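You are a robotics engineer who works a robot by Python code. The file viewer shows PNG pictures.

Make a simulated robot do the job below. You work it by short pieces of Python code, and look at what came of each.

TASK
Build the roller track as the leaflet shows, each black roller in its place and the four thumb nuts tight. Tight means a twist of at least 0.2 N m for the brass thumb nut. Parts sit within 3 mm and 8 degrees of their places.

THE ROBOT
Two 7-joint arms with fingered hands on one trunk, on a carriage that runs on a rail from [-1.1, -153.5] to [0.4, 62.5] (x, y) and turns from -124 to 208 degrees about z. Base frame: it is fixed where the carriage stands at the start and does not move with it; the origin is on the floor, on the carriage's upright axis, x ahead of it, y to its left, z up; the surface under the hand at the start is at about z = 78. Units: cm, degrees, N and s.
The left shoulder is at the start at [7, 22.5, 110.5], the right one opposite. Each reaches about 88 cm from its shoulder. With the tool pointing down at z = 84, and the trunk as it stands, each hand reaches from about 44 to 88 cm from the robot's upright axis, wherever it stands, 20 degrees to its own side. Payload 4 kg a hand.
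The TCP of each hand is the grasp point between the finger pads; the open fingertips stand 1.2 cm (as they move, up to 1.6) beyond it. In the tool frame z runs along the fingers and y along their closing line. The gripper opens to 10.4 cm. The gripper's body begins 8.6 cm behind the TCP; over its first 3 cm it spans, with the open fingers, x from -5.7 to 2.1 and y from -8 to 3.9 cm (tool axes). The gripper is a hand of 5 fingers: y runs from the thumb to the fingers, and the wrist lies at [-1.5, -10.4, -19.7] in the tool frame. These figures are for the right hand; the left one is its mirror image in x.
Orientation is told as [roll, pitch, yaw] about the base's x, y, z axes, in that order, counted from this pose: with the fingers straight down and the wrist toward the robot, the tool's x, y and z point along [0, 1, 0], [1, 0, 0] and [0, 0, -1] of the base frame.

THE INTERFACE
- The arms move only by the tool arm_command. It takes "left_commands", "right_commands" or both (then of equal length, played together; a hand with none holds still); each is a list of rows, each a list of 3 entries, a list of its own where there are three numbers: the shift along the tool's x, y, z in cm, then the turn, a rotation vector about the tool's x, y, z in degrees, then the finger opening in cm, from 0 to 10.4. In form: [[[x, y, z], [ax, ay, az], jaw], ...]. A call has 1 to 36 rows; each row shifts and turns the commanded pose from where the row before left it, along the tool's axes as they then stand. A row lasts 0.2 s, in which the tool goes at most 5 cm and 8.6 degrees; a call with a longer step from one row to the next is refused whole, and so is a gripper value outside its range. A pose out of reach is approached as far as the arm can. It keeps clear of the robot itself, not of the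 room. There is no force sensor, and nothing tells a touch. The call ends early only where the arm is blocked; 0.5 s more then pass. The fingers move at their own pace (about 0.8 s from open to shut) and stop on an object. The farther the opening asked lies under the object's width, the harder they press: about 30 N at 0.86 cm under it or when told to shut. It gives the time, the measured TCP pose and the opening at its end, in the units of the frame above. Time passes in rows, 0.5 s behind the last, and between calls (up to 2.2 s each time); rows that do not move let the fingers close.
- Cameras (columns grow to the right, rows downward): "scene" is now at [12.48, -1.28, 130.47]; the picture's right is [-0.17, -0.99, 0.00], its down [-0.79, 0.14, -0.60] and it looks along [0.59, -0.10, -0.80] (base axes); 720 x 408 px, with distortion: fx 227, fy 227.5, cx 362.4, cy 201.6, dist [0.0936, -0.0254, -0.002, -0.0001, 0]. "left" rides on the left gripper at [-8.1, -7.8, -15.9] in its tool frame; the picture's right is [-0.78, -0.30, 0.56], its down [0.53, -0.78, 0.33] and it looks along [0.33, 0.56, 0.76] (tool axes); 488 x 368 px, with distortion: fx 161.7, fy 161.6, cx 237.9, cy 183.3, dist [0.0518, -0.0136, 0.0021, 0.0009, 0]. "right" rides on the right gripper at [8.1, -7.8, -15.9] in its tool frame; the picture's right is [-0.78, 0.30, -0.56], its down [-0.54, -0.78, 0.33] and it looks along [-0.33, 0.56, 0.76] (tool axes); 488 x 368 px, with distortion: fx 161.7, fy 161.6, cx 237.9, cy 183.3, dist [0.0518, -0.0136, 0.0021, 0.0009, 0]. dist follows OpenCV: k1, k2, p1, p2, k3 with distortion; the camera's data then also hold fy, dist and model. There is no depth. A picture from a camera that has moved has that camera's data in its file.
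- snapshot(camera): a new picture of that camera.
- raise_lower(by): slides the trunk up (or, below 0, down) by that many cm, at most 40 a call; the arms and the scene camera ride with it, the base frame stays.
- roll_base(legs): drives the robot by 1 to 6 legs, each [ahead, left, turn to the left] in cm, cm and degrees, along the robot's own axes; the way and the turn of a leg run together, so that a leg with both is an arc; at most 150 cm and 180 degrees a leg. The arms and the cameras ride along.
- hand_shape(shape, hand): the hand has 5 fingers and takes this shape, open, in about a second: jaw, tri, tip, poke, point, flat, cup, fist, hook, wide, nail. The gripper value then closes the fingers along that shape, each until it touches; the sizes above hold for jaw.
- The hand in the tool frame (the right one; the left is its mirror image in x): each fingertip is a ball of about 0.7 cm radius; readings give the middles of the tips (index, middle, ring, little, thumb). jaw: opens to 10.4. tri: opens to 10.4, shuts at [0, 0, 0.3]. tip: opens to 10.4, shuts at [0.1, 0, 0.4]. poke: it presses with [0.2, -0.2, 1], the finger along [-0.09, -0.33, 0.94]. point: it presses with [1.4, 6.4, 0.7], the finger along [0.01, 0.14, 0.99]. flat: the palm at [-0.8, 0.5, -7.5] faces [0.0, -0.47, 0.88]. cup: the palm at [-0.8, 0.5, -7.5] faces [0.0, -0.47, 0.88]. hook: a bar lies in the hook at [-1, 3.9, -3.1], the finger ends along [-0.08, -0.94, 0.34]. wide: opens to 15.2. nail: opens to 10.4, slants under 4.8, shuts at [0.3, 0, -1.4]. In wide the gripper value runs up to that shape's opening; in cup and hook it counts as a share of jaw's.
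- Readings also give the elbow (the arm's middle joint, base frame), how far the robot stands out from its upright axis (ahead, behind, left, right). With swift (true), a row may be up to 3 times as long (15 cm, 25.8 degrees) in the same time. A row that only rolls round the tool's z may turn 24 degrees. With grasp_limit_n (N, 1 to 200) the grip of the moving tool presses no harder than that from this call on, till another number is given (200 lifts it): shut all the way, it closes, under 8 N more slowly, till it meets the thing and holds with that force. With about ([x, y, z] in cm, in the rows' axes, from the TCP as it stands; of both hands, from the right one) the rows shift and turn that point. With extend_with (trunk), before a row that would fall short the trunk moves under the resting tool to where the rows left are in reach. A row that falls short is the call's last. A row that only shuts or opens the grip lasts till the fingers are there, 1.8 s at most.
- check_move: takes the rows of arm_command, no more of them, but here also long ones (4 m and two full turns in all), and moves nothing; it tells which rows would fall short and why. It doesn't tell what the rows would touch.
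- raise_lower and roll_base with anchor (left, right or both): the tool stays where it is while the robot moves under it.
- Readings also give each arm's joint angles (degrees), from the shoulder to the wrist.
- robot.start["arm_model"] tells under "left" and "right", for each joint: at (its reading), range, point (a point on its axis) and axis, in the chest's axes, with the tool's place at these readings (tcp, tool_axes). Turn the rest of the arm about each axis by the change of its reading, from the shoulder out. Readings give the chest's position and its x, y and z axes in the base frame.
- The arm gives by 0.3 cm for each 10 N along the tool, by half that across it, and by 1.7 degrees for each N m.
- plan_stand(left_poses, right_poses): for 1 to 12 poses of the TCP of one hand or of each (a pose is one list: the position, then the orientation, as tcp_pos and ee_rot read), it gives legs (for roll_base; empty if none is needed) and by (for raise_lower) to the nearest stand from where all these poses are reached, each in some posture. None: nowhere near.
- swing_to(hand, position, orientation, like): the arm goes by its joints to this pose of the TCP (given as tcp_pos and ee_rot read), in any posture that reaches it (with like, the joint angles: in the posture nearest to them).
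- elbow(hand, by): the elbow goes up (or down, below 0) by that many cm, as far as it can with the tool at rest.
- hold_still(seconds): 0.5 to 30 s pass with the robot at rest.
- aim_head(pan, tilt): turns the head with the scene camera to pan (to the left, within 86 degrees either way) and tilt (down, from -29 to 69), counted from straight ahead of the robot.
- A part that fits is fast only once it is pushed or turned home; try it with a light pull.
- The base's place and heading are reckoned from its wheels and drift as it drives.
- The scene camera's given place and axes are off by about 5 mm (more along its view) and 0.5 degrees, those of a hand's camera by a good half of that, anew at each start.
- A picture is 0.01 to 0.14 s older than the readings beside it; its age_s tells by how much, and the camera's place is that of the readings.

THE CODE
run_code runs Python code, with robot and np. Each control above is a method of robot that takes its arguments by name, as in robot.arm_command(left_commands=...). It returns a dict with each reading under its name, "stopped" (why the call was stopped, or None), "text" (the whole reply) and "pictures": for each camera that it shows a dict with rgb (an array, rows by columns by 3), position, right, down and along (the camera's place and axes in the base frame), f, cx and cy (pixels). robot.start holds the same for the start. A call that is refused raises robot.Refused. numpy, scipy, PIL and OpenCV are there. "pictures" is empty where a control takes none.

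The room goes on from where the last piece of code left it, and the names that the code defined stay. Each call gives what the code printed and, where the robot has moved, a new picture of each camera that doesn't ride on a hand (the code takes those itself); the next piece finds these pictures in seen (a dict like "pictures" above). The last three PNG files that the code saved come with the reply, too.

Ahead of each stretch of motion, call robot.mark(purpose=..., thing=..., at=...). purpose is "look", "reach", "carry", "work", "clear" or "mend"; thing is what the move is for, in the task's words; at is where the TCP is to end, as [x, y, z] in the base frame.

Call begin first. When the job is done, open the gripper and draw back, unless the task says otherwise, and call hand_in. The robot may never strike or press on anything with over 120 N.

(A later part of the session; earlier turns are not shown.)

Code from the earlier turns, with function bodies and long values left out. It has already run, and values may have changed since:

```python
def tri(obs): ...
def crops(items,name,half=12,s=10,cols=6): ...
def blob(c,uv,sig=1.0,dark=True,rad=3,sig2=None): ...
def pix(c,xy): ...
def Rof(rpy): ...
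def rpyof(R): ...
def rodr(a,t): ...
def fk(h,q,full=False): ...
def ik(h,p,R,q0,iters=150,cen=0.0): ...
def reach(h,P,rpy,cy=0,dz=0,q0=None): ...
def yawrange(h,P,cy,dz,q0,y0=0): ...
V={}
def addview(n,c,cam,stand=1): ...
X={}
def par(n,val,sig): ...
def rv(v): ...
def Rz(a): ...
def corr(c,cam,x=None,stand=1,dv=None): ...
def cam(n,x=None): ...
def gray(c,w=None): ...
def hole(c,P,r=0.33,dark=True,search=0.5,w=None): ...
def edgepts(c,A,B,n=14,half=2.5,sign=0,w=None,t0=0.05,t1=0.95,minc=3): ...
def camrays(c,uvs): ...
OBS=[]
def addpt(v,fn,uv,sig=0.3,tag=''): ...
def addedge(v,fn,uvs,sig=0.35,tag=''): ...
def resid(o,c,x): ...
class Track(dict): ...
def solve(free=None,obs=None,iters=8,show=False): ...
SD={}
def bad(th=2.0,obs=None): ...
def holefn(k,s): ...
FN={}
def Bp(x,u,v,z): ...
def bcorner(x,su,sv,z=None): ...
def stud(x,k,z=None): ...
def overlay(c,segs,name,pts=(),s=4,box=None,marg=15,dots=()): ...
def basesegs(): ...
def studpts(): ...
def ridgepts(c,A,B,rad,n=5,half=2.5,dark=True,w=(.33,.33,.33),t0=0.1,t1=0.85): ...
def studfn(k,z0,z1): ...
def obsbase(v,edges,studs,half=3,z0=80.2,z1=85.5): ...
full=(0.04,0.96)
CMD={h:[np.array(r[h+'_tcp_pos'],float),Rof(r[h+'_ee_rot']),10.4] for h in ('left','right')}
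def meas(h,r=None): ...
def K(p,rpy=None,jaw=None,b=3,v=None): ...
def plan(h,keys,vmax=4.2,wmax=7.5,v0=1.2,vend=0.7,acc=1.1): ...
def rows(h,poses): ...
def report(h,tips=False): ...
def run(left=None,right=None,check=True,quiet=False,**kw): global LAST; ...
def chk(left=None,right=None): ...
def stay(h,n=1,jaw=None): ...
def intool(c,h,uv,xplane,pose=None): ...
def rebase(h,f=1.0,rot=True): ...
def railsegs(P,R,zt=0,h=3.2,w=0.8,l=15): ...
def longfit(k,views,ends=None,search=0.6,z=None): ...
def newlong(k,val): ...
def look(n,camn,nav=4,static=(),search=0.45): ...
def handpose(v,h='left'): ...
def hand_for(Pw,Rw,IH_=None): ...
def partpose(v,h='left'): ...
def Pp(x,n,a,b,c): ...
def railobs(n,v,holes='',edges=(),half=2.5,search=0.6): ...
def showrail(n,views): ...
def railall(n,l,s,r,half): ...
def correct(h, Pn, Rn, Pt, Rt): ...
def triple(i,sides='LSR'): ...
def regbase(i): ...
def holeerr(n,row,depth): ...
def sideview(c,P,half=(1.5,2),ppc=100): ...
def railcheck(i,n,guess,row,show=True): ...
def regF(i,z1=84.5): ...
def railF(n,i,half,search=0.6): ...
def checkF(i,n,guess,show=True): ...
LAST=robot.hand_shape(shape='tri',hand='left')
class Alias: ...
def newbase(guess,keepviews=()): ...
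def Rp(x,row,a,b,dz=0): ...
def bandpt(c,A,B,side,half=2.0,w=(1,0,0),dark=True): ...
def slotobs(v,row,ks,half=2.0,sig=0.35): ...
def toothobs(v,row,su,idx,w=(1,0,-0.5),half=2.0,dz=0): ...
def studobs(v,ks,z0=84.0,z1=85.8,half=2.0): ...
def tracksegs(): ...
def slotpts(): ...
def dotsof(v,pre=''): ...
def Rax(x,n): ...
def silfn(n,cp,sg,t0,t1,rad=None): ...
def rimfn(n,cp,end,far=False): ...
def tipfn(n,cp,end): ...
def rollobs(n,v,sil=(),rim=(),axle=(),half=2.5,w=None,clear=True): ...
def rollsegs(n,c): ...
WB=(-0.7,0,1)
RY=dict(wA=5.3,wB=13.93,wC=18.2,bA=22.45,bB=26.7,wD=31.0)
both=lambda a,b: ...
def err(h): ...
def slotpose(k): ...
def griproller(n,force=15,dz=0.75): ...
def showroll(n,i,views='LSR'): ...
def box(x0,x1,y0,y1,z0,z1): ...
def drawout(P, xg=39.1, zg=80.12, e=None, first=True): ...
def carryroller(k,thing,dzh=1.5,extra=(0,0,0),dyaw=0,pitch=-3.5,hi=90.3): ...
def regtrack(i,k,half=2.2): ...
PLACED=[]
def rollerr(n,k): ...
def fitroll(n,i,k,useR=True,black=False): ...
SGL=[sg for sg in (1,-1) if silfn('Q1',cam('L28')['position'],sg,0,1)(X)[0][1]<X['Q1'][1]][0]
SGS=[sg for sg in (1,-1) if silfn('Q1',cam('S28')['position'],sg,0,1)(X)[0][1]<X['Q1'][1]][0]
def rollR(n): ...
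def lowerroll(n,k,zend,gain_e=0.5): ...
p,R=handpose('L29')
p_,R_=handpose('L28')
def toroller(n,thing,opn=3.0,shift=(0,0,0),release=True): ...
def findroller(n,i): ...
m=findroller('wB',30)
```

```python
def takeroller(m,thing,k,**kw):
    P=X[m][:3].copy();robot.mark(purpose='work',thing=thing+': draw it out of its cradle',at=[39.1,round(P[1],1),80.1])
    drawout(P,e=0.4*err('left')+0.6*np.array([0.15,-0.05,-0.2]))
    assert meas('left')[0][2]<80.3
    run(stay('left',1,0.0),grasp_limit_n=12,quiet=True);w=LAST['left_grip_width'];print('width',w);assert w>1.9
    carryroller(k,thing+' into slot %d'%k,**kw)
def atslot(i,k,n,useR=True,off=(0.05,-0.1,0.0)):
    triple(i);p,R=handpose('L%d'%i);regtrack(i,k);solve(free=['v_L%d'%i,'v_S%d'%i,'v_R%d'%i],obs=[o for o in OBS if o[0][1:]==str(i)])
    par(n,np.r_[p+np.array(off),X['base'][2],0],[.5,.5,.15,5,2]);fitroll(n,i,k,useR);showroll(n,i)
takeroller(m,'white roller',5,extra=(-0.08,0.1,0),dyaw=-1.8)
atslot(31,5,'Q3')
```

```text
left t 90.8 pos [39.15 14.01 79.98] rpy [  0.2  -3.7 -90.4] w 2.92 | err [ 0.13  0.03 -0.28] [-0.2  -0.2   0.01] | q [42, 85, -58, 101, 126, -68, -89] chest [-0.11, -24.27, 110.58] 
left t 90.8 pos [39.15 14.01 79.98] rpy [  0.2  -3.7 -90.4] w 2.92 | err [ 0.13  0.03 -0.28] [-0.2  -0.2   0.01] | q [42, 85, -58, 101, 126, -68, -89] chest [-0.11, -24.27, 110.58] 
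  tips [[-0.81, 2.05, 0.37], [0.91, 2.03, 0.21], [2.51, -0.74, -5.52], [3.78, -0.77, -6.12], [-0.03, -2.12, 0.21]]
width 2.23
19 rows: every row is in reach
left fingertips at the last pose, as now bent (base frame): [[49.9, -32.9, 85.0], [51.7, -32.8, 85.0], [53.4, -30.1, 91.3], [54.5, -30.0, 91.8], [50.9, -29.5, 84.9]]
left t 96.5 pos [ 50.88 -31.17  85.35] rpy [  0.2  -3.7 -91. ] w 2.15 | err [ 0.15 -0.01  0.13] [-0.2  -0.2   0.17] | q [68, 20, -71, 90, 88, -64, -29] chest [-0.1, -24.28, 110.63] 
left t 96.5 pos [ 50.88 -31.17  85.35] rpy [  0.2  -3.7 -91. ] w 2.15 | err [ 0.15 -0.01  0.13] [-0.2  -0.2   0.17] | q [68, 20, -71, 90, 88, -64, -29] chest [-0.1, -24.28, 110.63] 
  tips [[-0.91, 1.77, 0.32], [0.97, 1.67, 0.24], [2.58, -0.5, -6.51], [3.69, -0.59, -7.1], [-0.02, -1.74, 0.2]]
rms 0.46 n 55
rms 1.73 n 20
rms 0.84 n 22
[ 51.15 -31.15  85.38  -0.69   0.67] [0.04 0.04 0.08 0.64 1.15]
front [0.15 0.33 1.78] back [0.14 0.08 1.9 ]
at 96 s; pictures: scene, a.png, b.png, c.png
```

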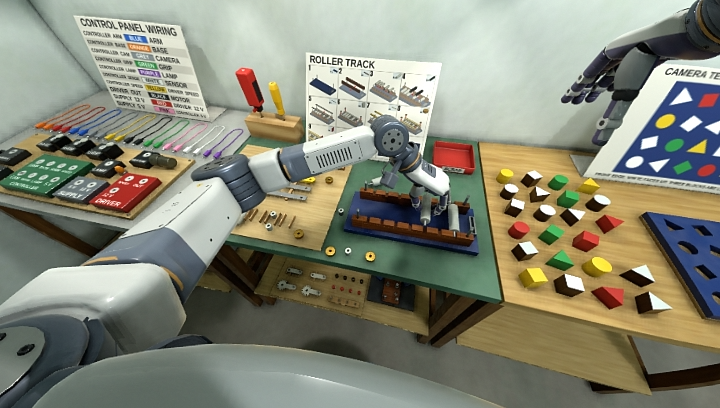

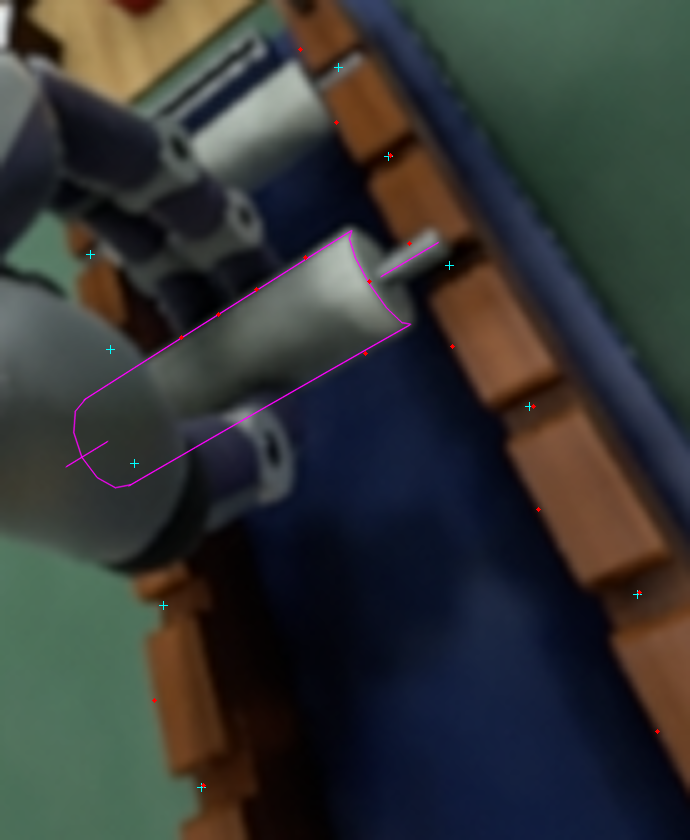

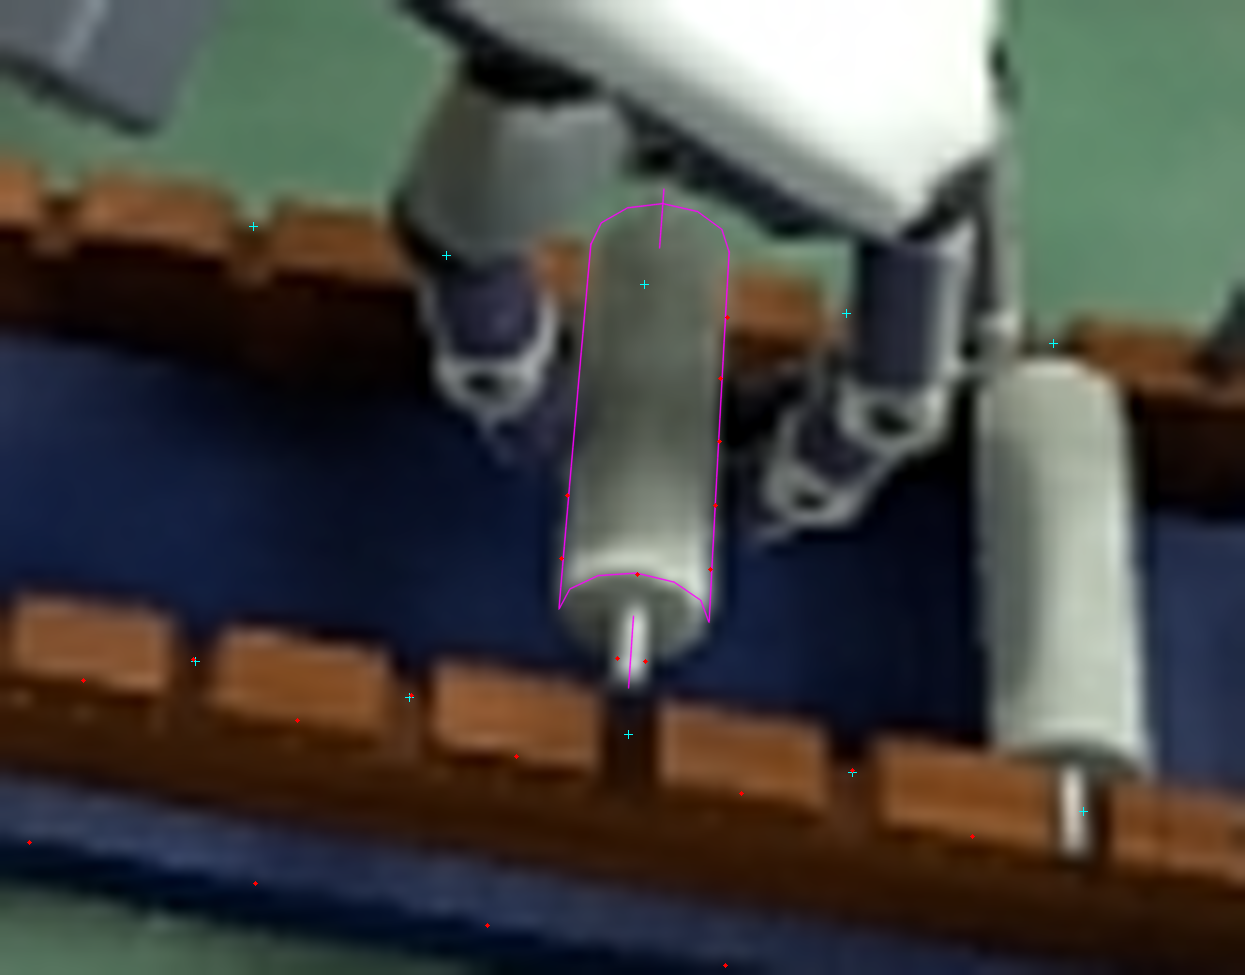

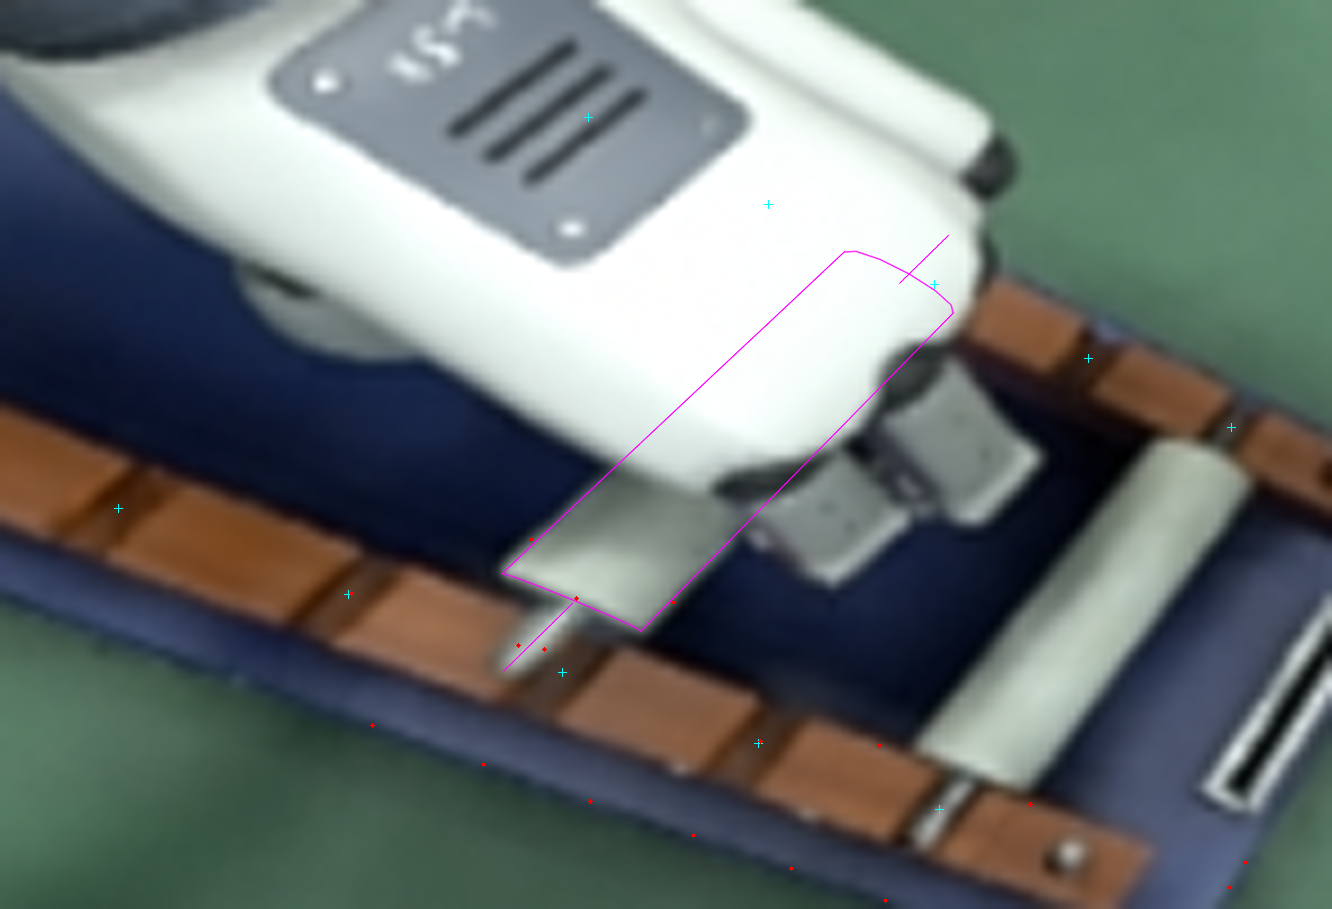

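```python
lowerroll('Q3',5,83.0)
def seated(i,k,n,n0,i0):
    triple(i);p,R=handpose('L%d'%i);p_,R_=handpose('L%d'%i0)
    par(n,np.r_[p+X[n0][:3]-p_,X['base'][2],0],[.5,.5,.15,5,2]);regtrack(i,k);solve(free=['v_L%d'%i,'v_S%d'%i,'v_R%d'%i],obs=[o for o in OBS if o[0][1:]==str(i)]);fitroll(n,i,k,k>=4);showroll(n,i,'LS')
    OBS[:]=[o for o in OBS if o[0][1:] not in (str(i),) and o[5][0]!='Q']
seated(32,5,'Q4','Q3',31)
```

```text
left t 97.6 pos [ 50.65 -31.44  82.87] rpy [  0.2  -3.7 -90.1] w 2.19 | err [ 0.06 -0.06  0.03] [-0.2  -0.53 -0.26] | q [66, 20, -72, 90, 86, -62, -29] chest [-0.09, -24.32, 110.66] 
left t 97.6 pos [ 50.65 -31.44  82.87] rpy [  0.2  -3.7 -90.1] w 2.19 | err [ 0.06 -0.06  0.03] [-0.2  -0.53 -0.26] | q [66, 20, -72, 90, 86, -62, -29] chest [-0.09, -24.32, 110.66] 
  tips [[-0.94, 1.63, 0.34], [0.93, 1.6, 0.32], [2.58, -0.5, -6.51], [3.69, -0.59, -7.1], [0.09, -1.74, 0.22]]
rms 0.6 n 54
rms 0.96 n 21
rms 0.99 n 23
[ 50.92 -31.41  83.15   0.31   0.25] [0.04 0.04 0.08 0.67 1.18]
front [-0.09 -0.01 -0.41] back [-0.09 -0.08 -0.37]
at 98 s; pictures: scene, a.png, b.png
```

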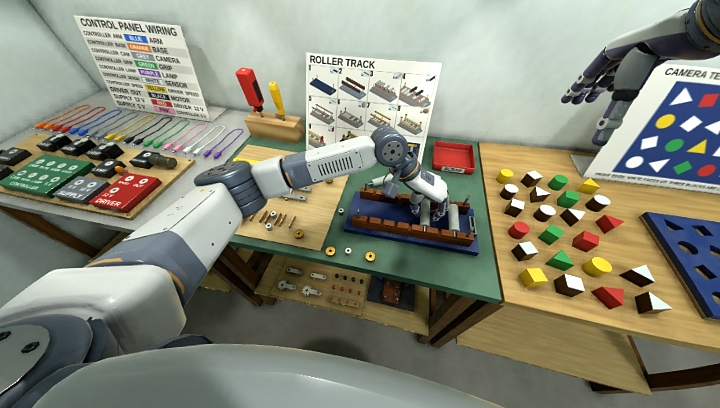

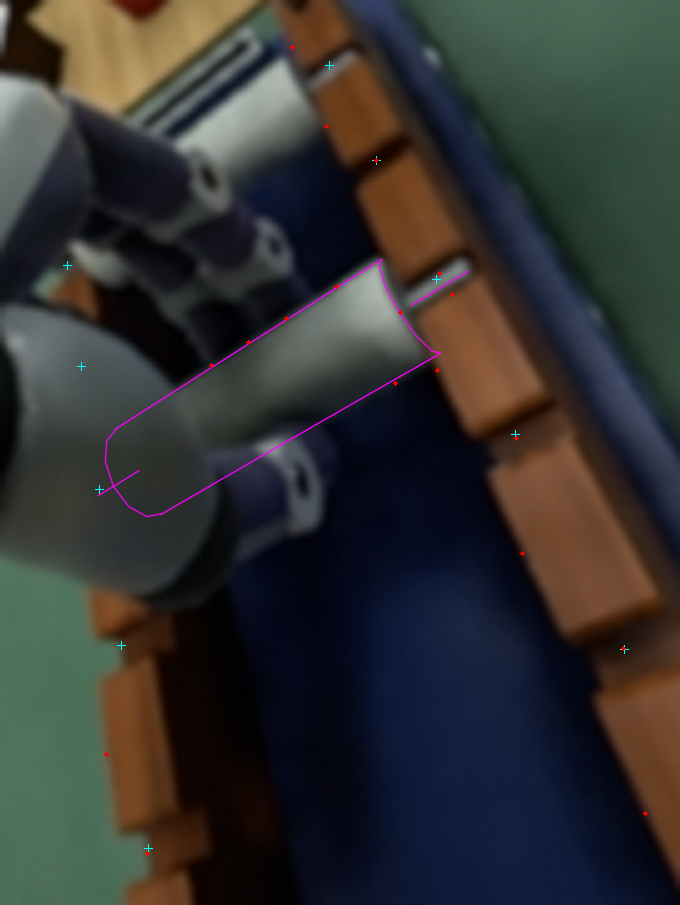

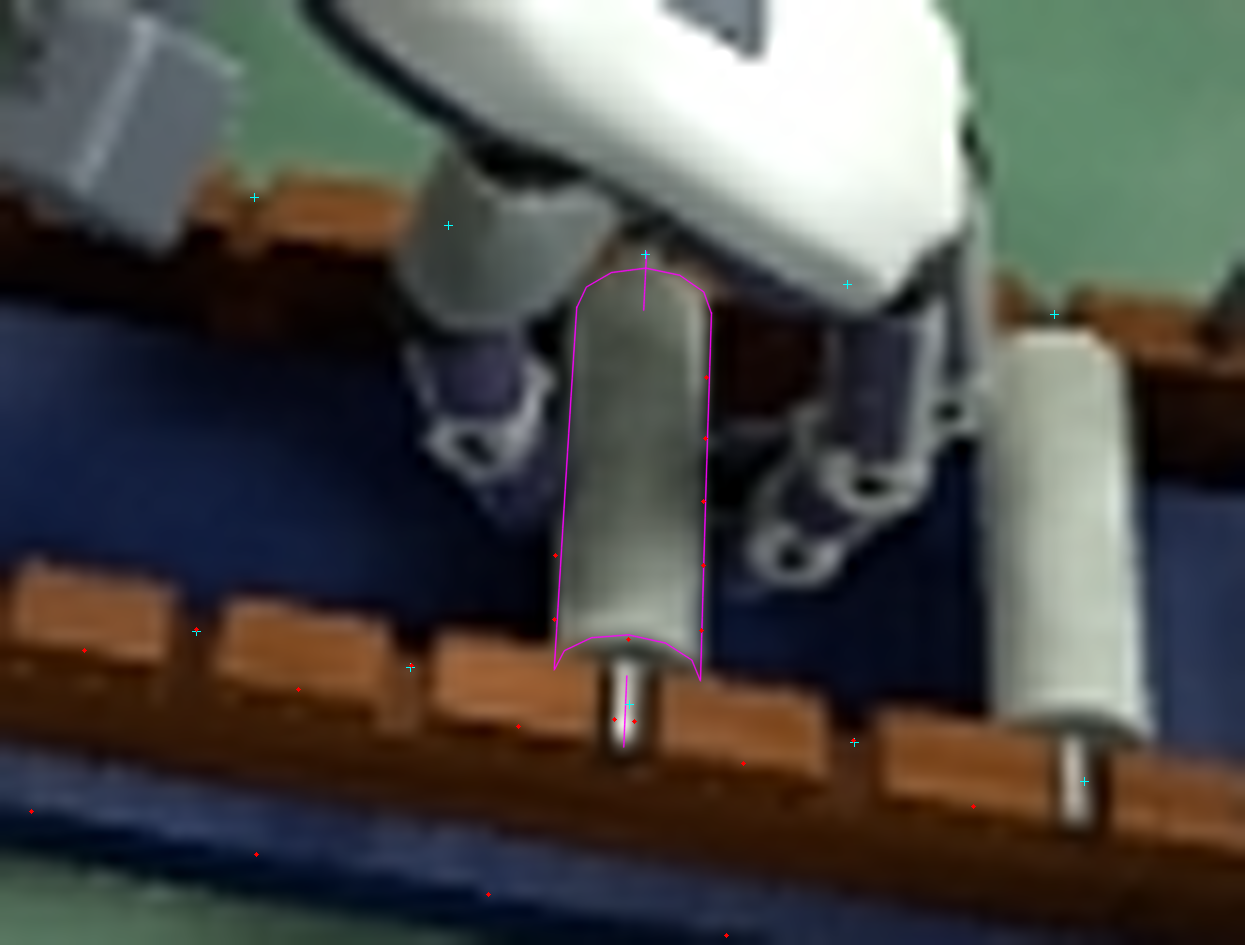

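```python
PLACED.append(5)
for n in ('wC','bA','bB','wD'): X[n]=X[n]+[-0.13,0.15,0,0,0]
X['bA'][0]=43.45;X['bB'][0]=43.48
OBS[:]=[o for o in OBS if o[5][:2] not in RY]
toroller('wC','third white roller');m=findroller('wC',33)
```

```text
19 rows: every row is in reach
left fingertips at the last pose, as now bent (base frame): [[42.6, 16.1, 83.2], [44.3, 16.2, 83.3], [45.9, 19.3, 89.1], [47.0, 19.5, 89.7], [43.5, 20.6, 83.1]]
left t 103.2 pos [43.41 18.26 83.32] rpy [  0.   -3.7 -90.5] w 3.13 | err [ 0.15 -0.05 -0.27] [-0.2  0.  -0.1] | q [50, 80, -57, 88, 125, -81, -90] chest [-0.14, -24.33, 110.54] 
rms 1.3 n 5
rms 1.39 n 5
wC [43.44 18.33 80.02 -0.25  0.  ] -> [43.41 18.37 80.02  0.07 -0.  ] [0.04 0.07 0.03 0.88 0.05]
at 103 s; pictures: scene, a.png, b.png
```

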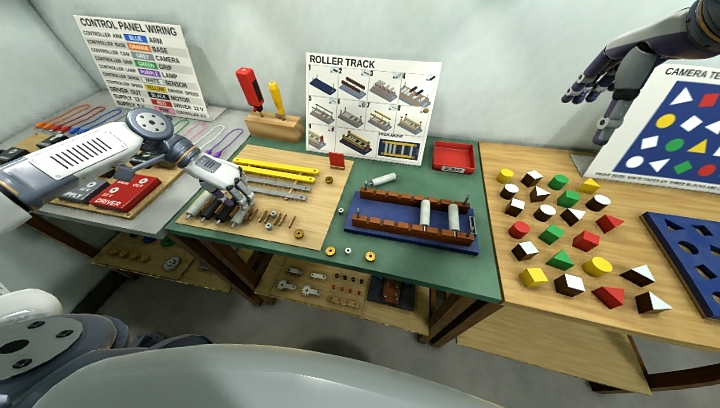

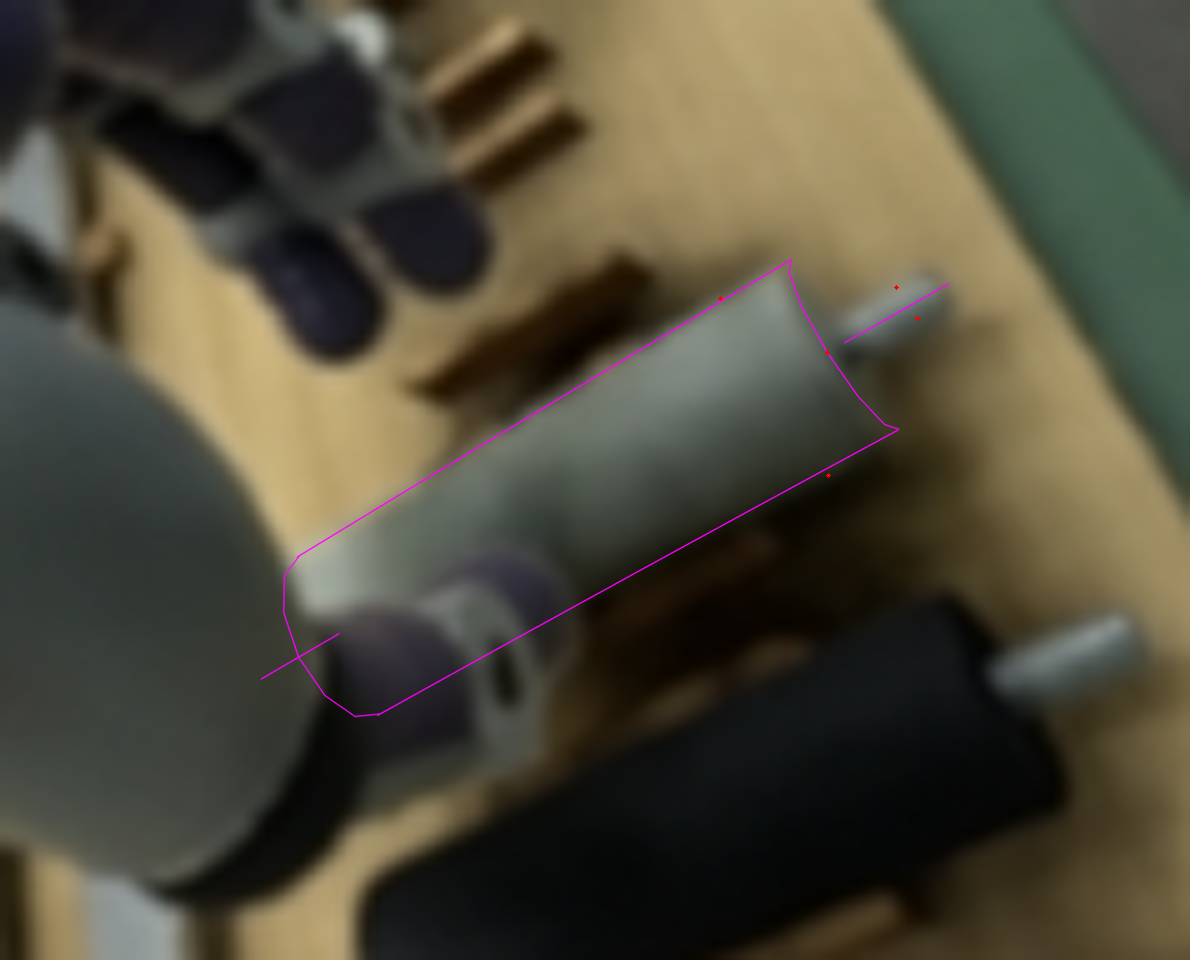

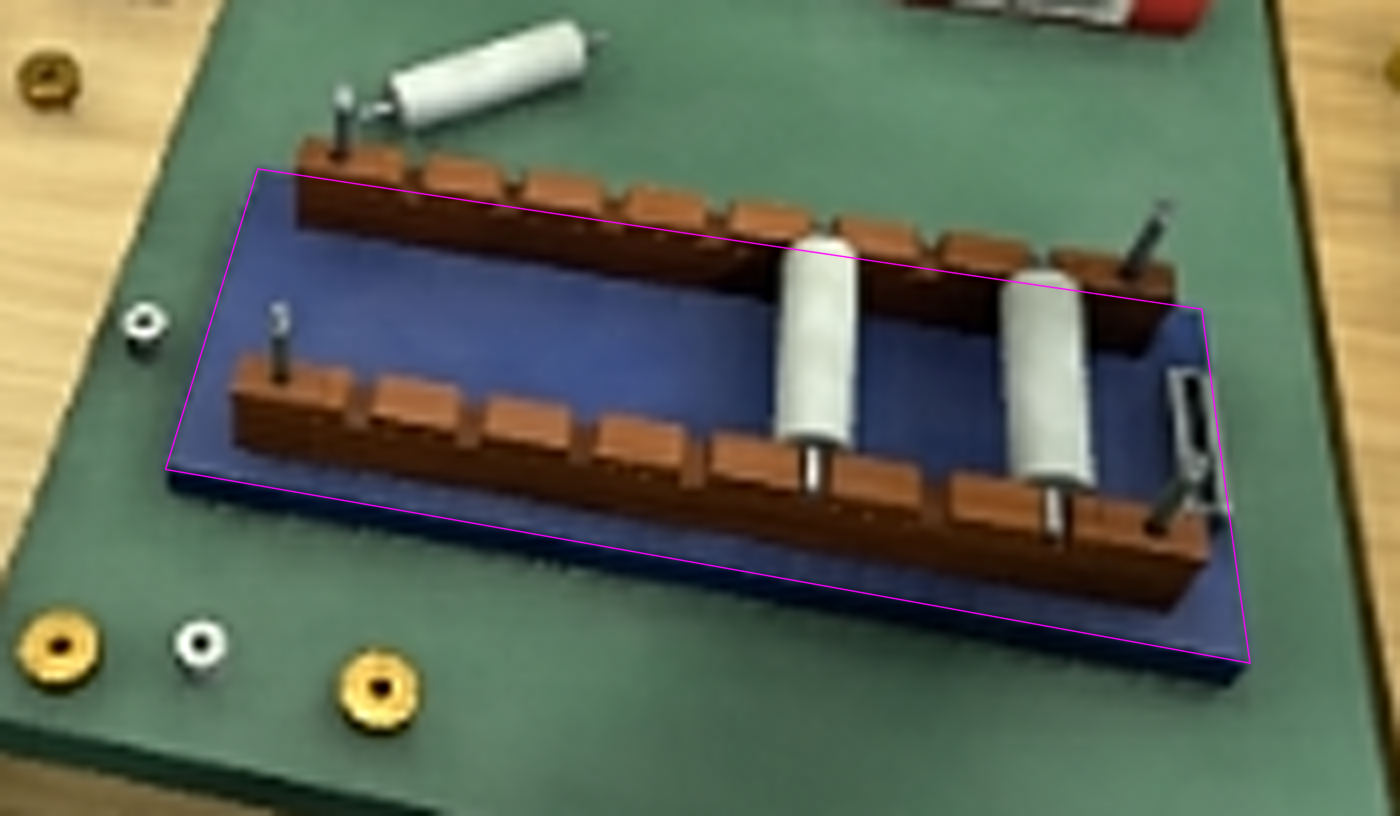

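```python
takeroller(m,'white roller',3,extra=(-0.1,0.0,-0.1),dyaw=-1.2)
atslot(34,3,'Q5',off=(0.12,-0.03,0.03))
```

```text
left t 107.6 pos [39.07 18.42 80.11] rpy [  0.1  -3.7 -90.5] w 2.89 | err [ 0.12  0.07 -0.24] [-0.2  -0.1  -0.09] | q [42, 86, -59, 94, 128, -73, -96] chest [-0.13, -24.33, 110.54] 
left t 107.6 pos [39.07 18.42 80.11] rpy [  0.1  -3.7 -90.5] w 2.89 | err [ 0.12  0.07 -0.24] [-0.2  -0.1  -0.09] | q [42, 86, -59, 94, 128, -73, -96] chest [-0.13, -24.33, 110.54] 
  tips [[-0.89, 2.09, 0.36], [0.79, 2.14, 0.39], [2.53, -0.71, -5.62], [3.68, -0.79, -6.25], [0.04, -2.15, 0.34]]
width 2.17
18 rows: every row is in reach
left fingertips at the last pose, as now bent (base frame): [[49.8, -25.9, 84.8], [51.6, -25.9, 84.8], [53.3, -23.1, 90.7], [54.4, -23.0, 91.3], [50.8, -22.3, 84.7]]
left t 112.6 pos [ 50.77 -23.97  85.21] rpy [  0.   -3.7 -90.5] w 1.95 | err [0.14 0.13 0.09] [-0.2   0.    0.06] | q [66, 30, -68, 96, 91, -66, -34] chest [-0.12, -24.34, 110.57] 
left t 112.6 pos [ 50.77 -23.97  85.21] rpy [  0.   -3.7 -90.5] w 1.95 | err [0.14 0.13 0.09] [-0.2   0.    0.06] | q [66, 30, -68, 96, 91, -66, -34] chest [-0.12, -24.34, 110.57] 
  tips [[-0.95, 1.63, 0.45], [0.94, 1.62, 0.41], [2.52, -0.36, -6.64], [3.72, -0.58, -6.95], [-0.02, -1.8, 0.19]]
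rms 0.47 n 55
rms 1.38 n 19
rms 1.31 n 19
[ 50.97 -23.86  85.07   1.11   1.87] [0.04 0.04 0.07 0.68 1.17]
front [0.05 0.3  1.36] back [0.05 0.37 1.69]
at 113 s; pictures: scene, a.png, b.png, c.png
```

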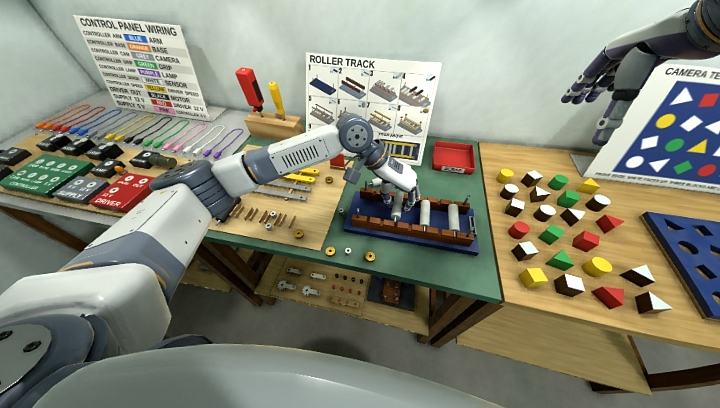

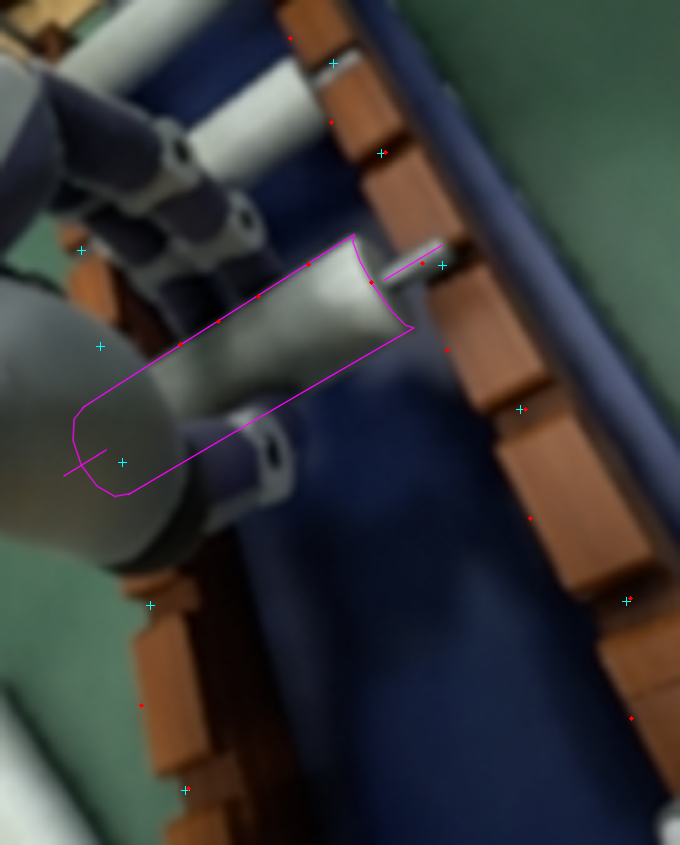

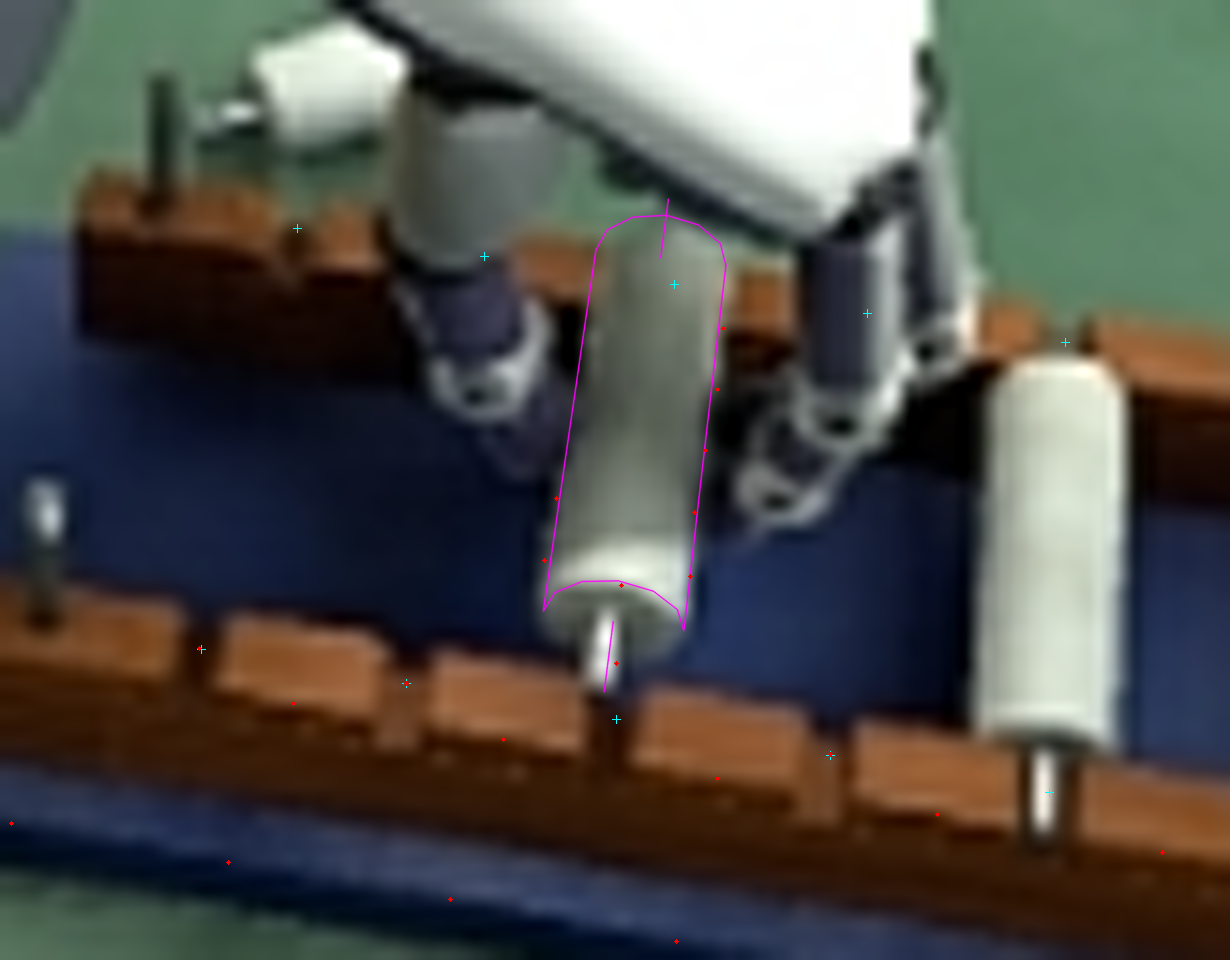

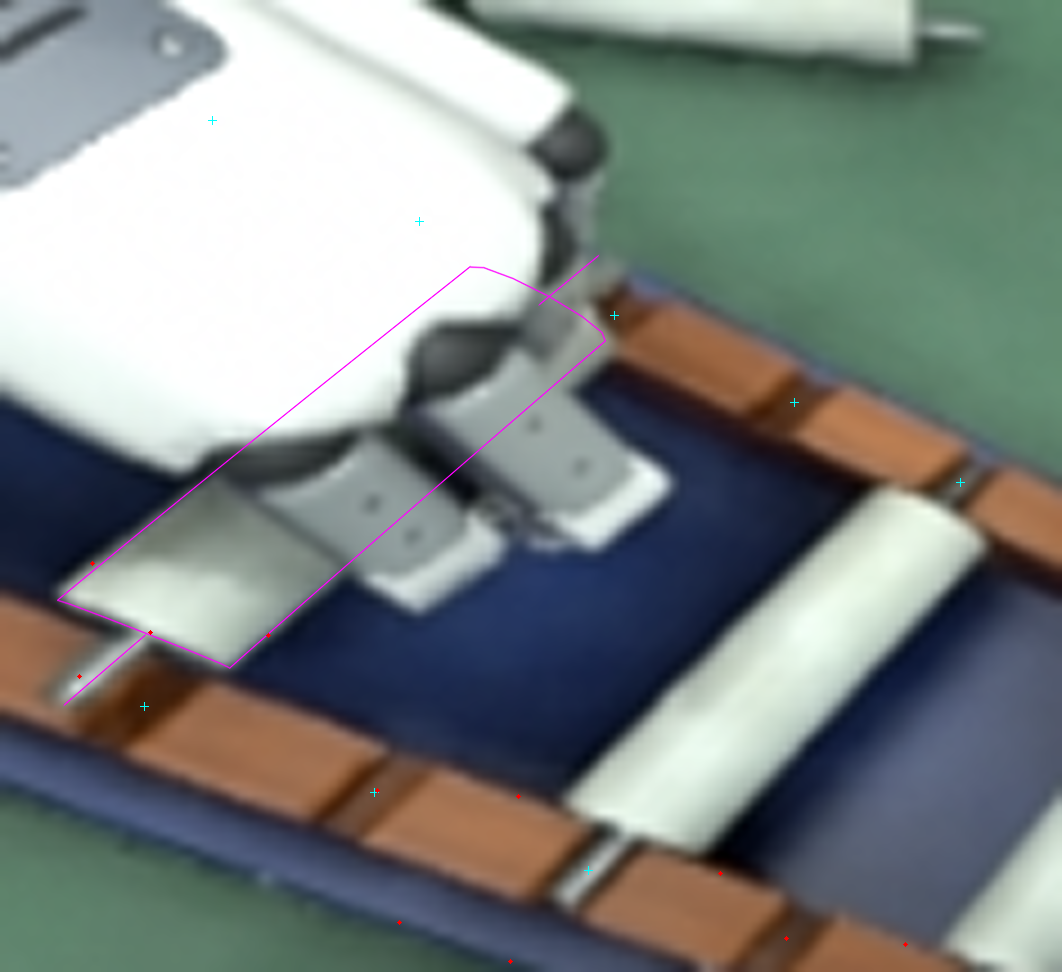

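```python
def axleobs(n,v,e,half=2.0,t=(4.45,5.2),w=(0.1,0.3,0.6)):
    fn=lambda x:(lambda P,d:(P+d*e*t[0],P+d*e*t[1]))(*Rax(x,n))
    addedge(v,fn,ridgepts(cam(v),*fn(X),0.28,n=1,half=half,dark=False,w=w,t0=0,t1=1),0.3,n+'_axle')
def fitroll(n,i,k,useR=True,black=False):
    for half in (2.5,1.8,1.3):
        rollobs(n,'L%d'%i,[(-SGL,-3.7,-2.0),(SGL,-3.7,1.4)] if not black else [],[] if black else [-1],[],half=half);axleobs(n,'L%d'%i,-1,half+0.5)
        rollobs(n,'S%d'%i,both(-3.7,-1.0)+[(SGS,-1,3.6),(-SGS,2.4,3.7)],[-1],[],half=min(half,1.8));axleobs(n,'S%d'%i,-1)
        if useR: rollobs(n,'R%d'%i,both(-3.8,-2.9),[-1],[],half=min(half,2));axleobs(n,'R%d'%i,-1)
        solve(free=[n],obs=[o for o in OBS if o[5].startswith(n+'_')])
    print(X[n],SD[n]);rollerr(n,k)
fitroll('Q5',34,3);showroll('Q5',34)
for o in OBS:
    if o[5].startswith('Q5'): print(o[0],o[5],resid(o,cam(o[0]),X))
```

```text
rms 0.81 n 21
rms 1.02 n 22
rms 0.8 n 21
[ 51.   -23.87  85.06   0.55   2.86] [0.03 0.03 0.06 0.48 0.99]
front [0.08 0.34 1.27] back [0.07 0.31 1.77]
L34 Q5_s1 [ 0.26  0.09 -0.09 -0.09]
L34 Q5_rim-1 [0.11]
L34 Q5_axle [0.1]
S34 Q5_s1 [ 0.12 -0.15]
S34 Q5_s-1 [-0.32 -0.19]
S34 Q5_s1 [ 0.06 -0.01  0.26  0.34]
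S34 Q5_s-1 [-0.15]
S34 Q5_rim-1 [0.09]
S34 Q5_axle [0.22]
R34 Q5_s1 [0.13]
R34 Q5_s-1 [-0.66]
R34 Q5_rim-1 [-0.22]
R34 Q5_axle [-0.75]
at 113 s; pictures: a.png, b.png, c.png
```

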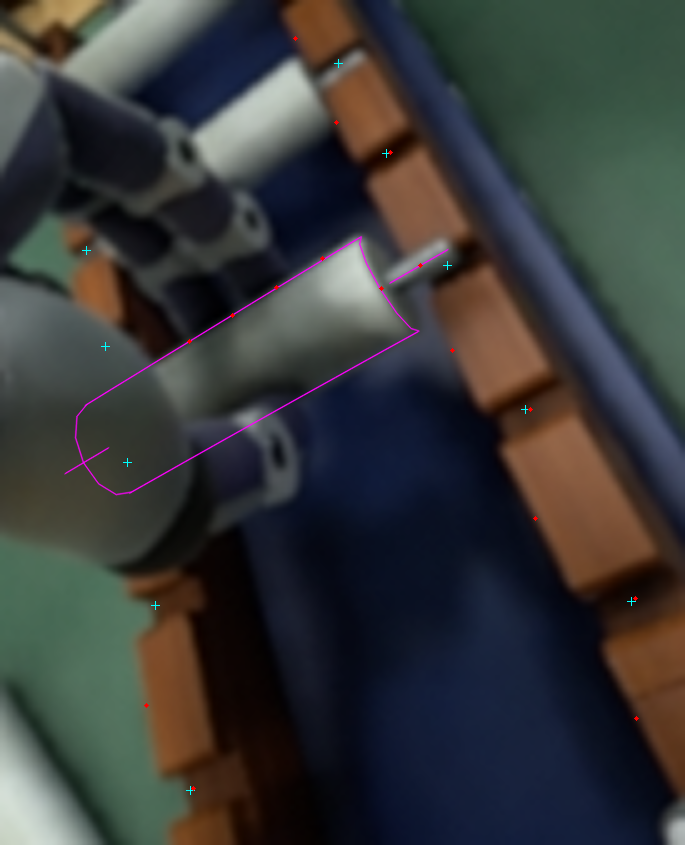

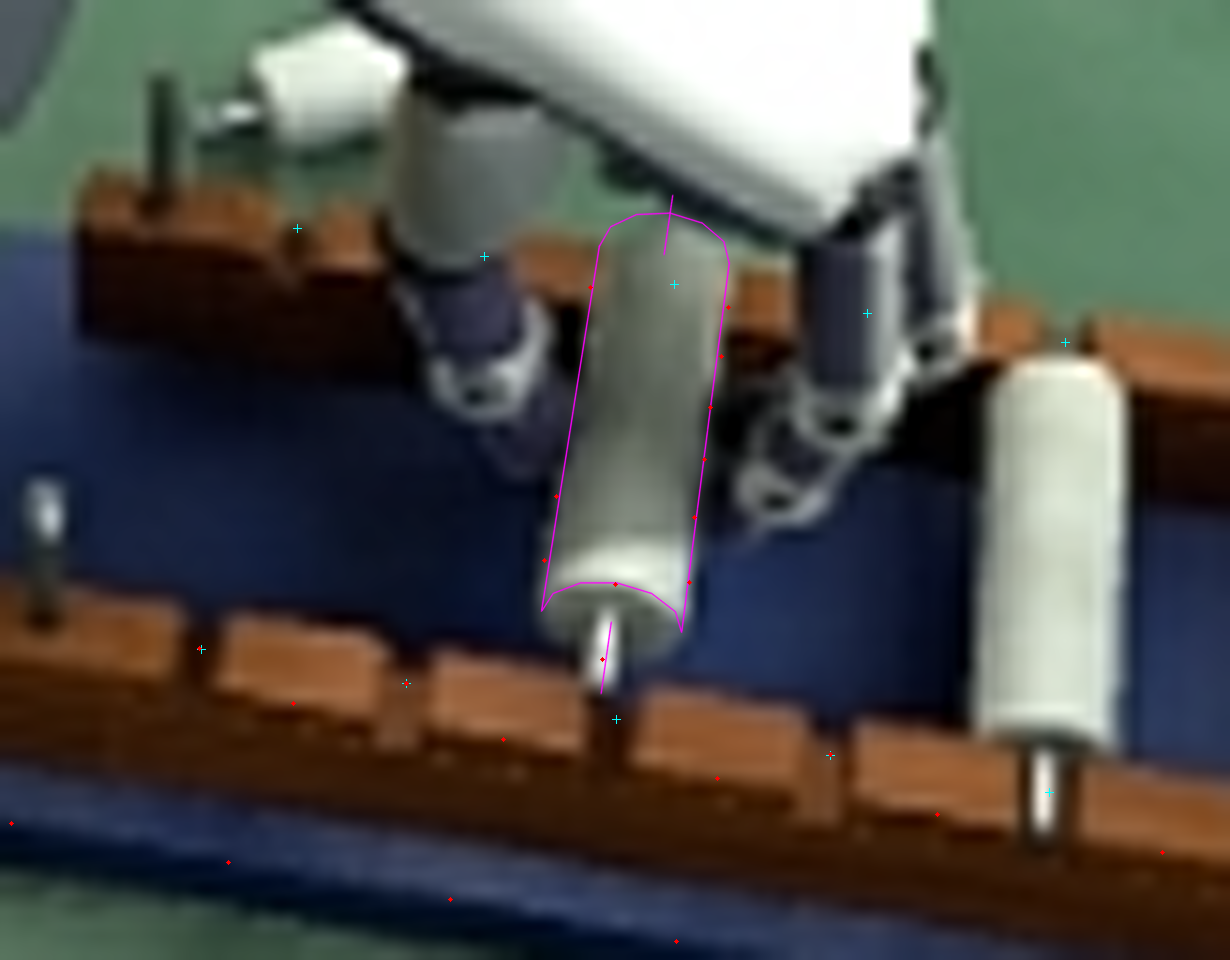

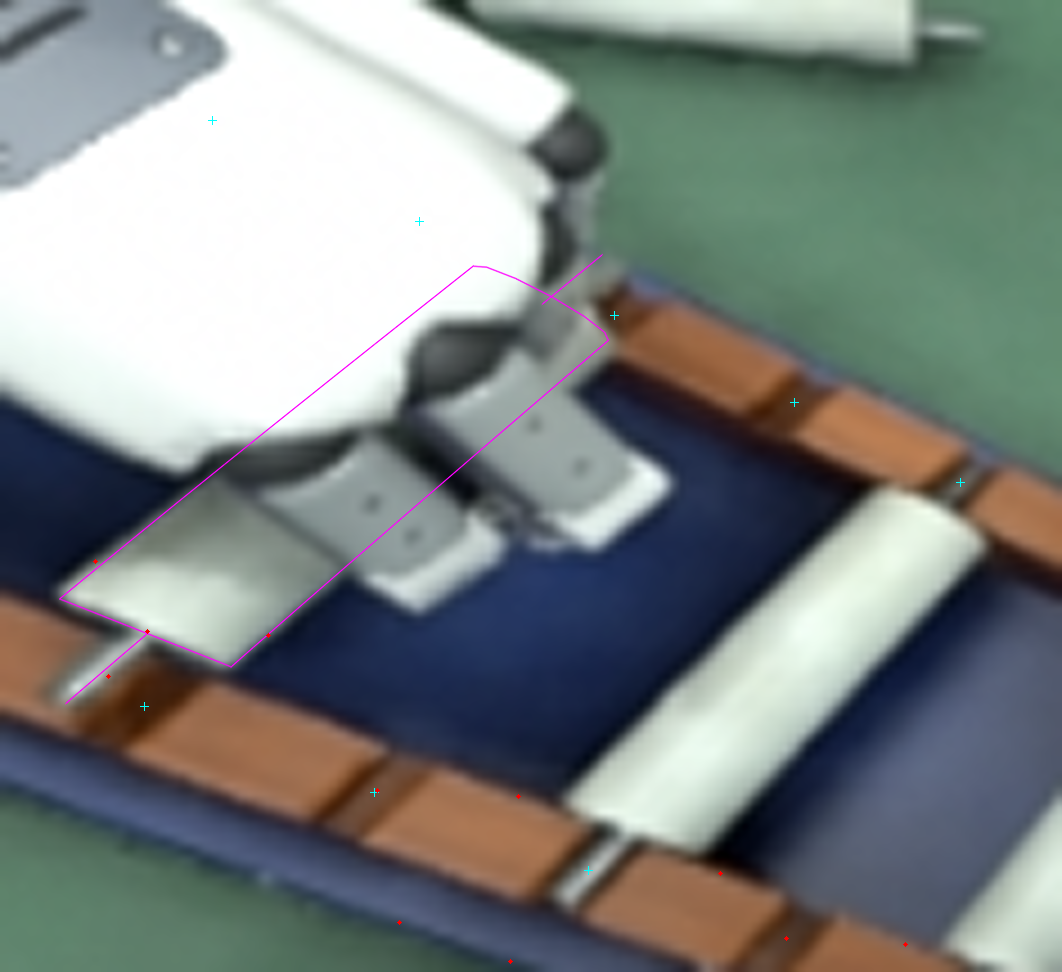

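```python
lowerroll('Q5',3,83.0,0.3)
seated(35,3,'Q6','Q5',34)
```

```text
left t 114.0 pos [ 50.72 -24.37  83.25] rpy [ -0.3  -3.8 -90.4] w 2.03 | err [0.16 0.05 0.18] [-0.29 -0.56  0.05] | q [64, 30, -68, 95, 90, -65, -35] chest [-0.18, -24.13, 110.53] 
left t 114.0 pos [ 50.72 -24.37  83.25] rpy [ -0.3  -3.8 -90.4] w 2.03 | err [0.16 0.05 0.18] [-0.29 -0.56  0.05] | q [64, 30, -68, 95, 90, -65, -35] chest [-0.18, -24.13, 110.53] 
  tips [[-0.9, 1.51, 0.38], [0.93, 1.54, 0.36], [2.52, -0.36, -6.64], [3.72, -0.58, -6.95], [0.07, -1.82, 0.29]]
rms 0.57 n 55
rms 0.52 n 18
rms 0.53 n 18
rms 0.52 n 18
[ 50.89 -24.22  83.22   0.2    0.37] [0.06 0.03 0.07 0.62 1.2 ]
front [-0.04  0.02 -0.36] back [-0.04 -0.07 -0.29]
at 114 s; pictures: scene, a.png, b.png
```

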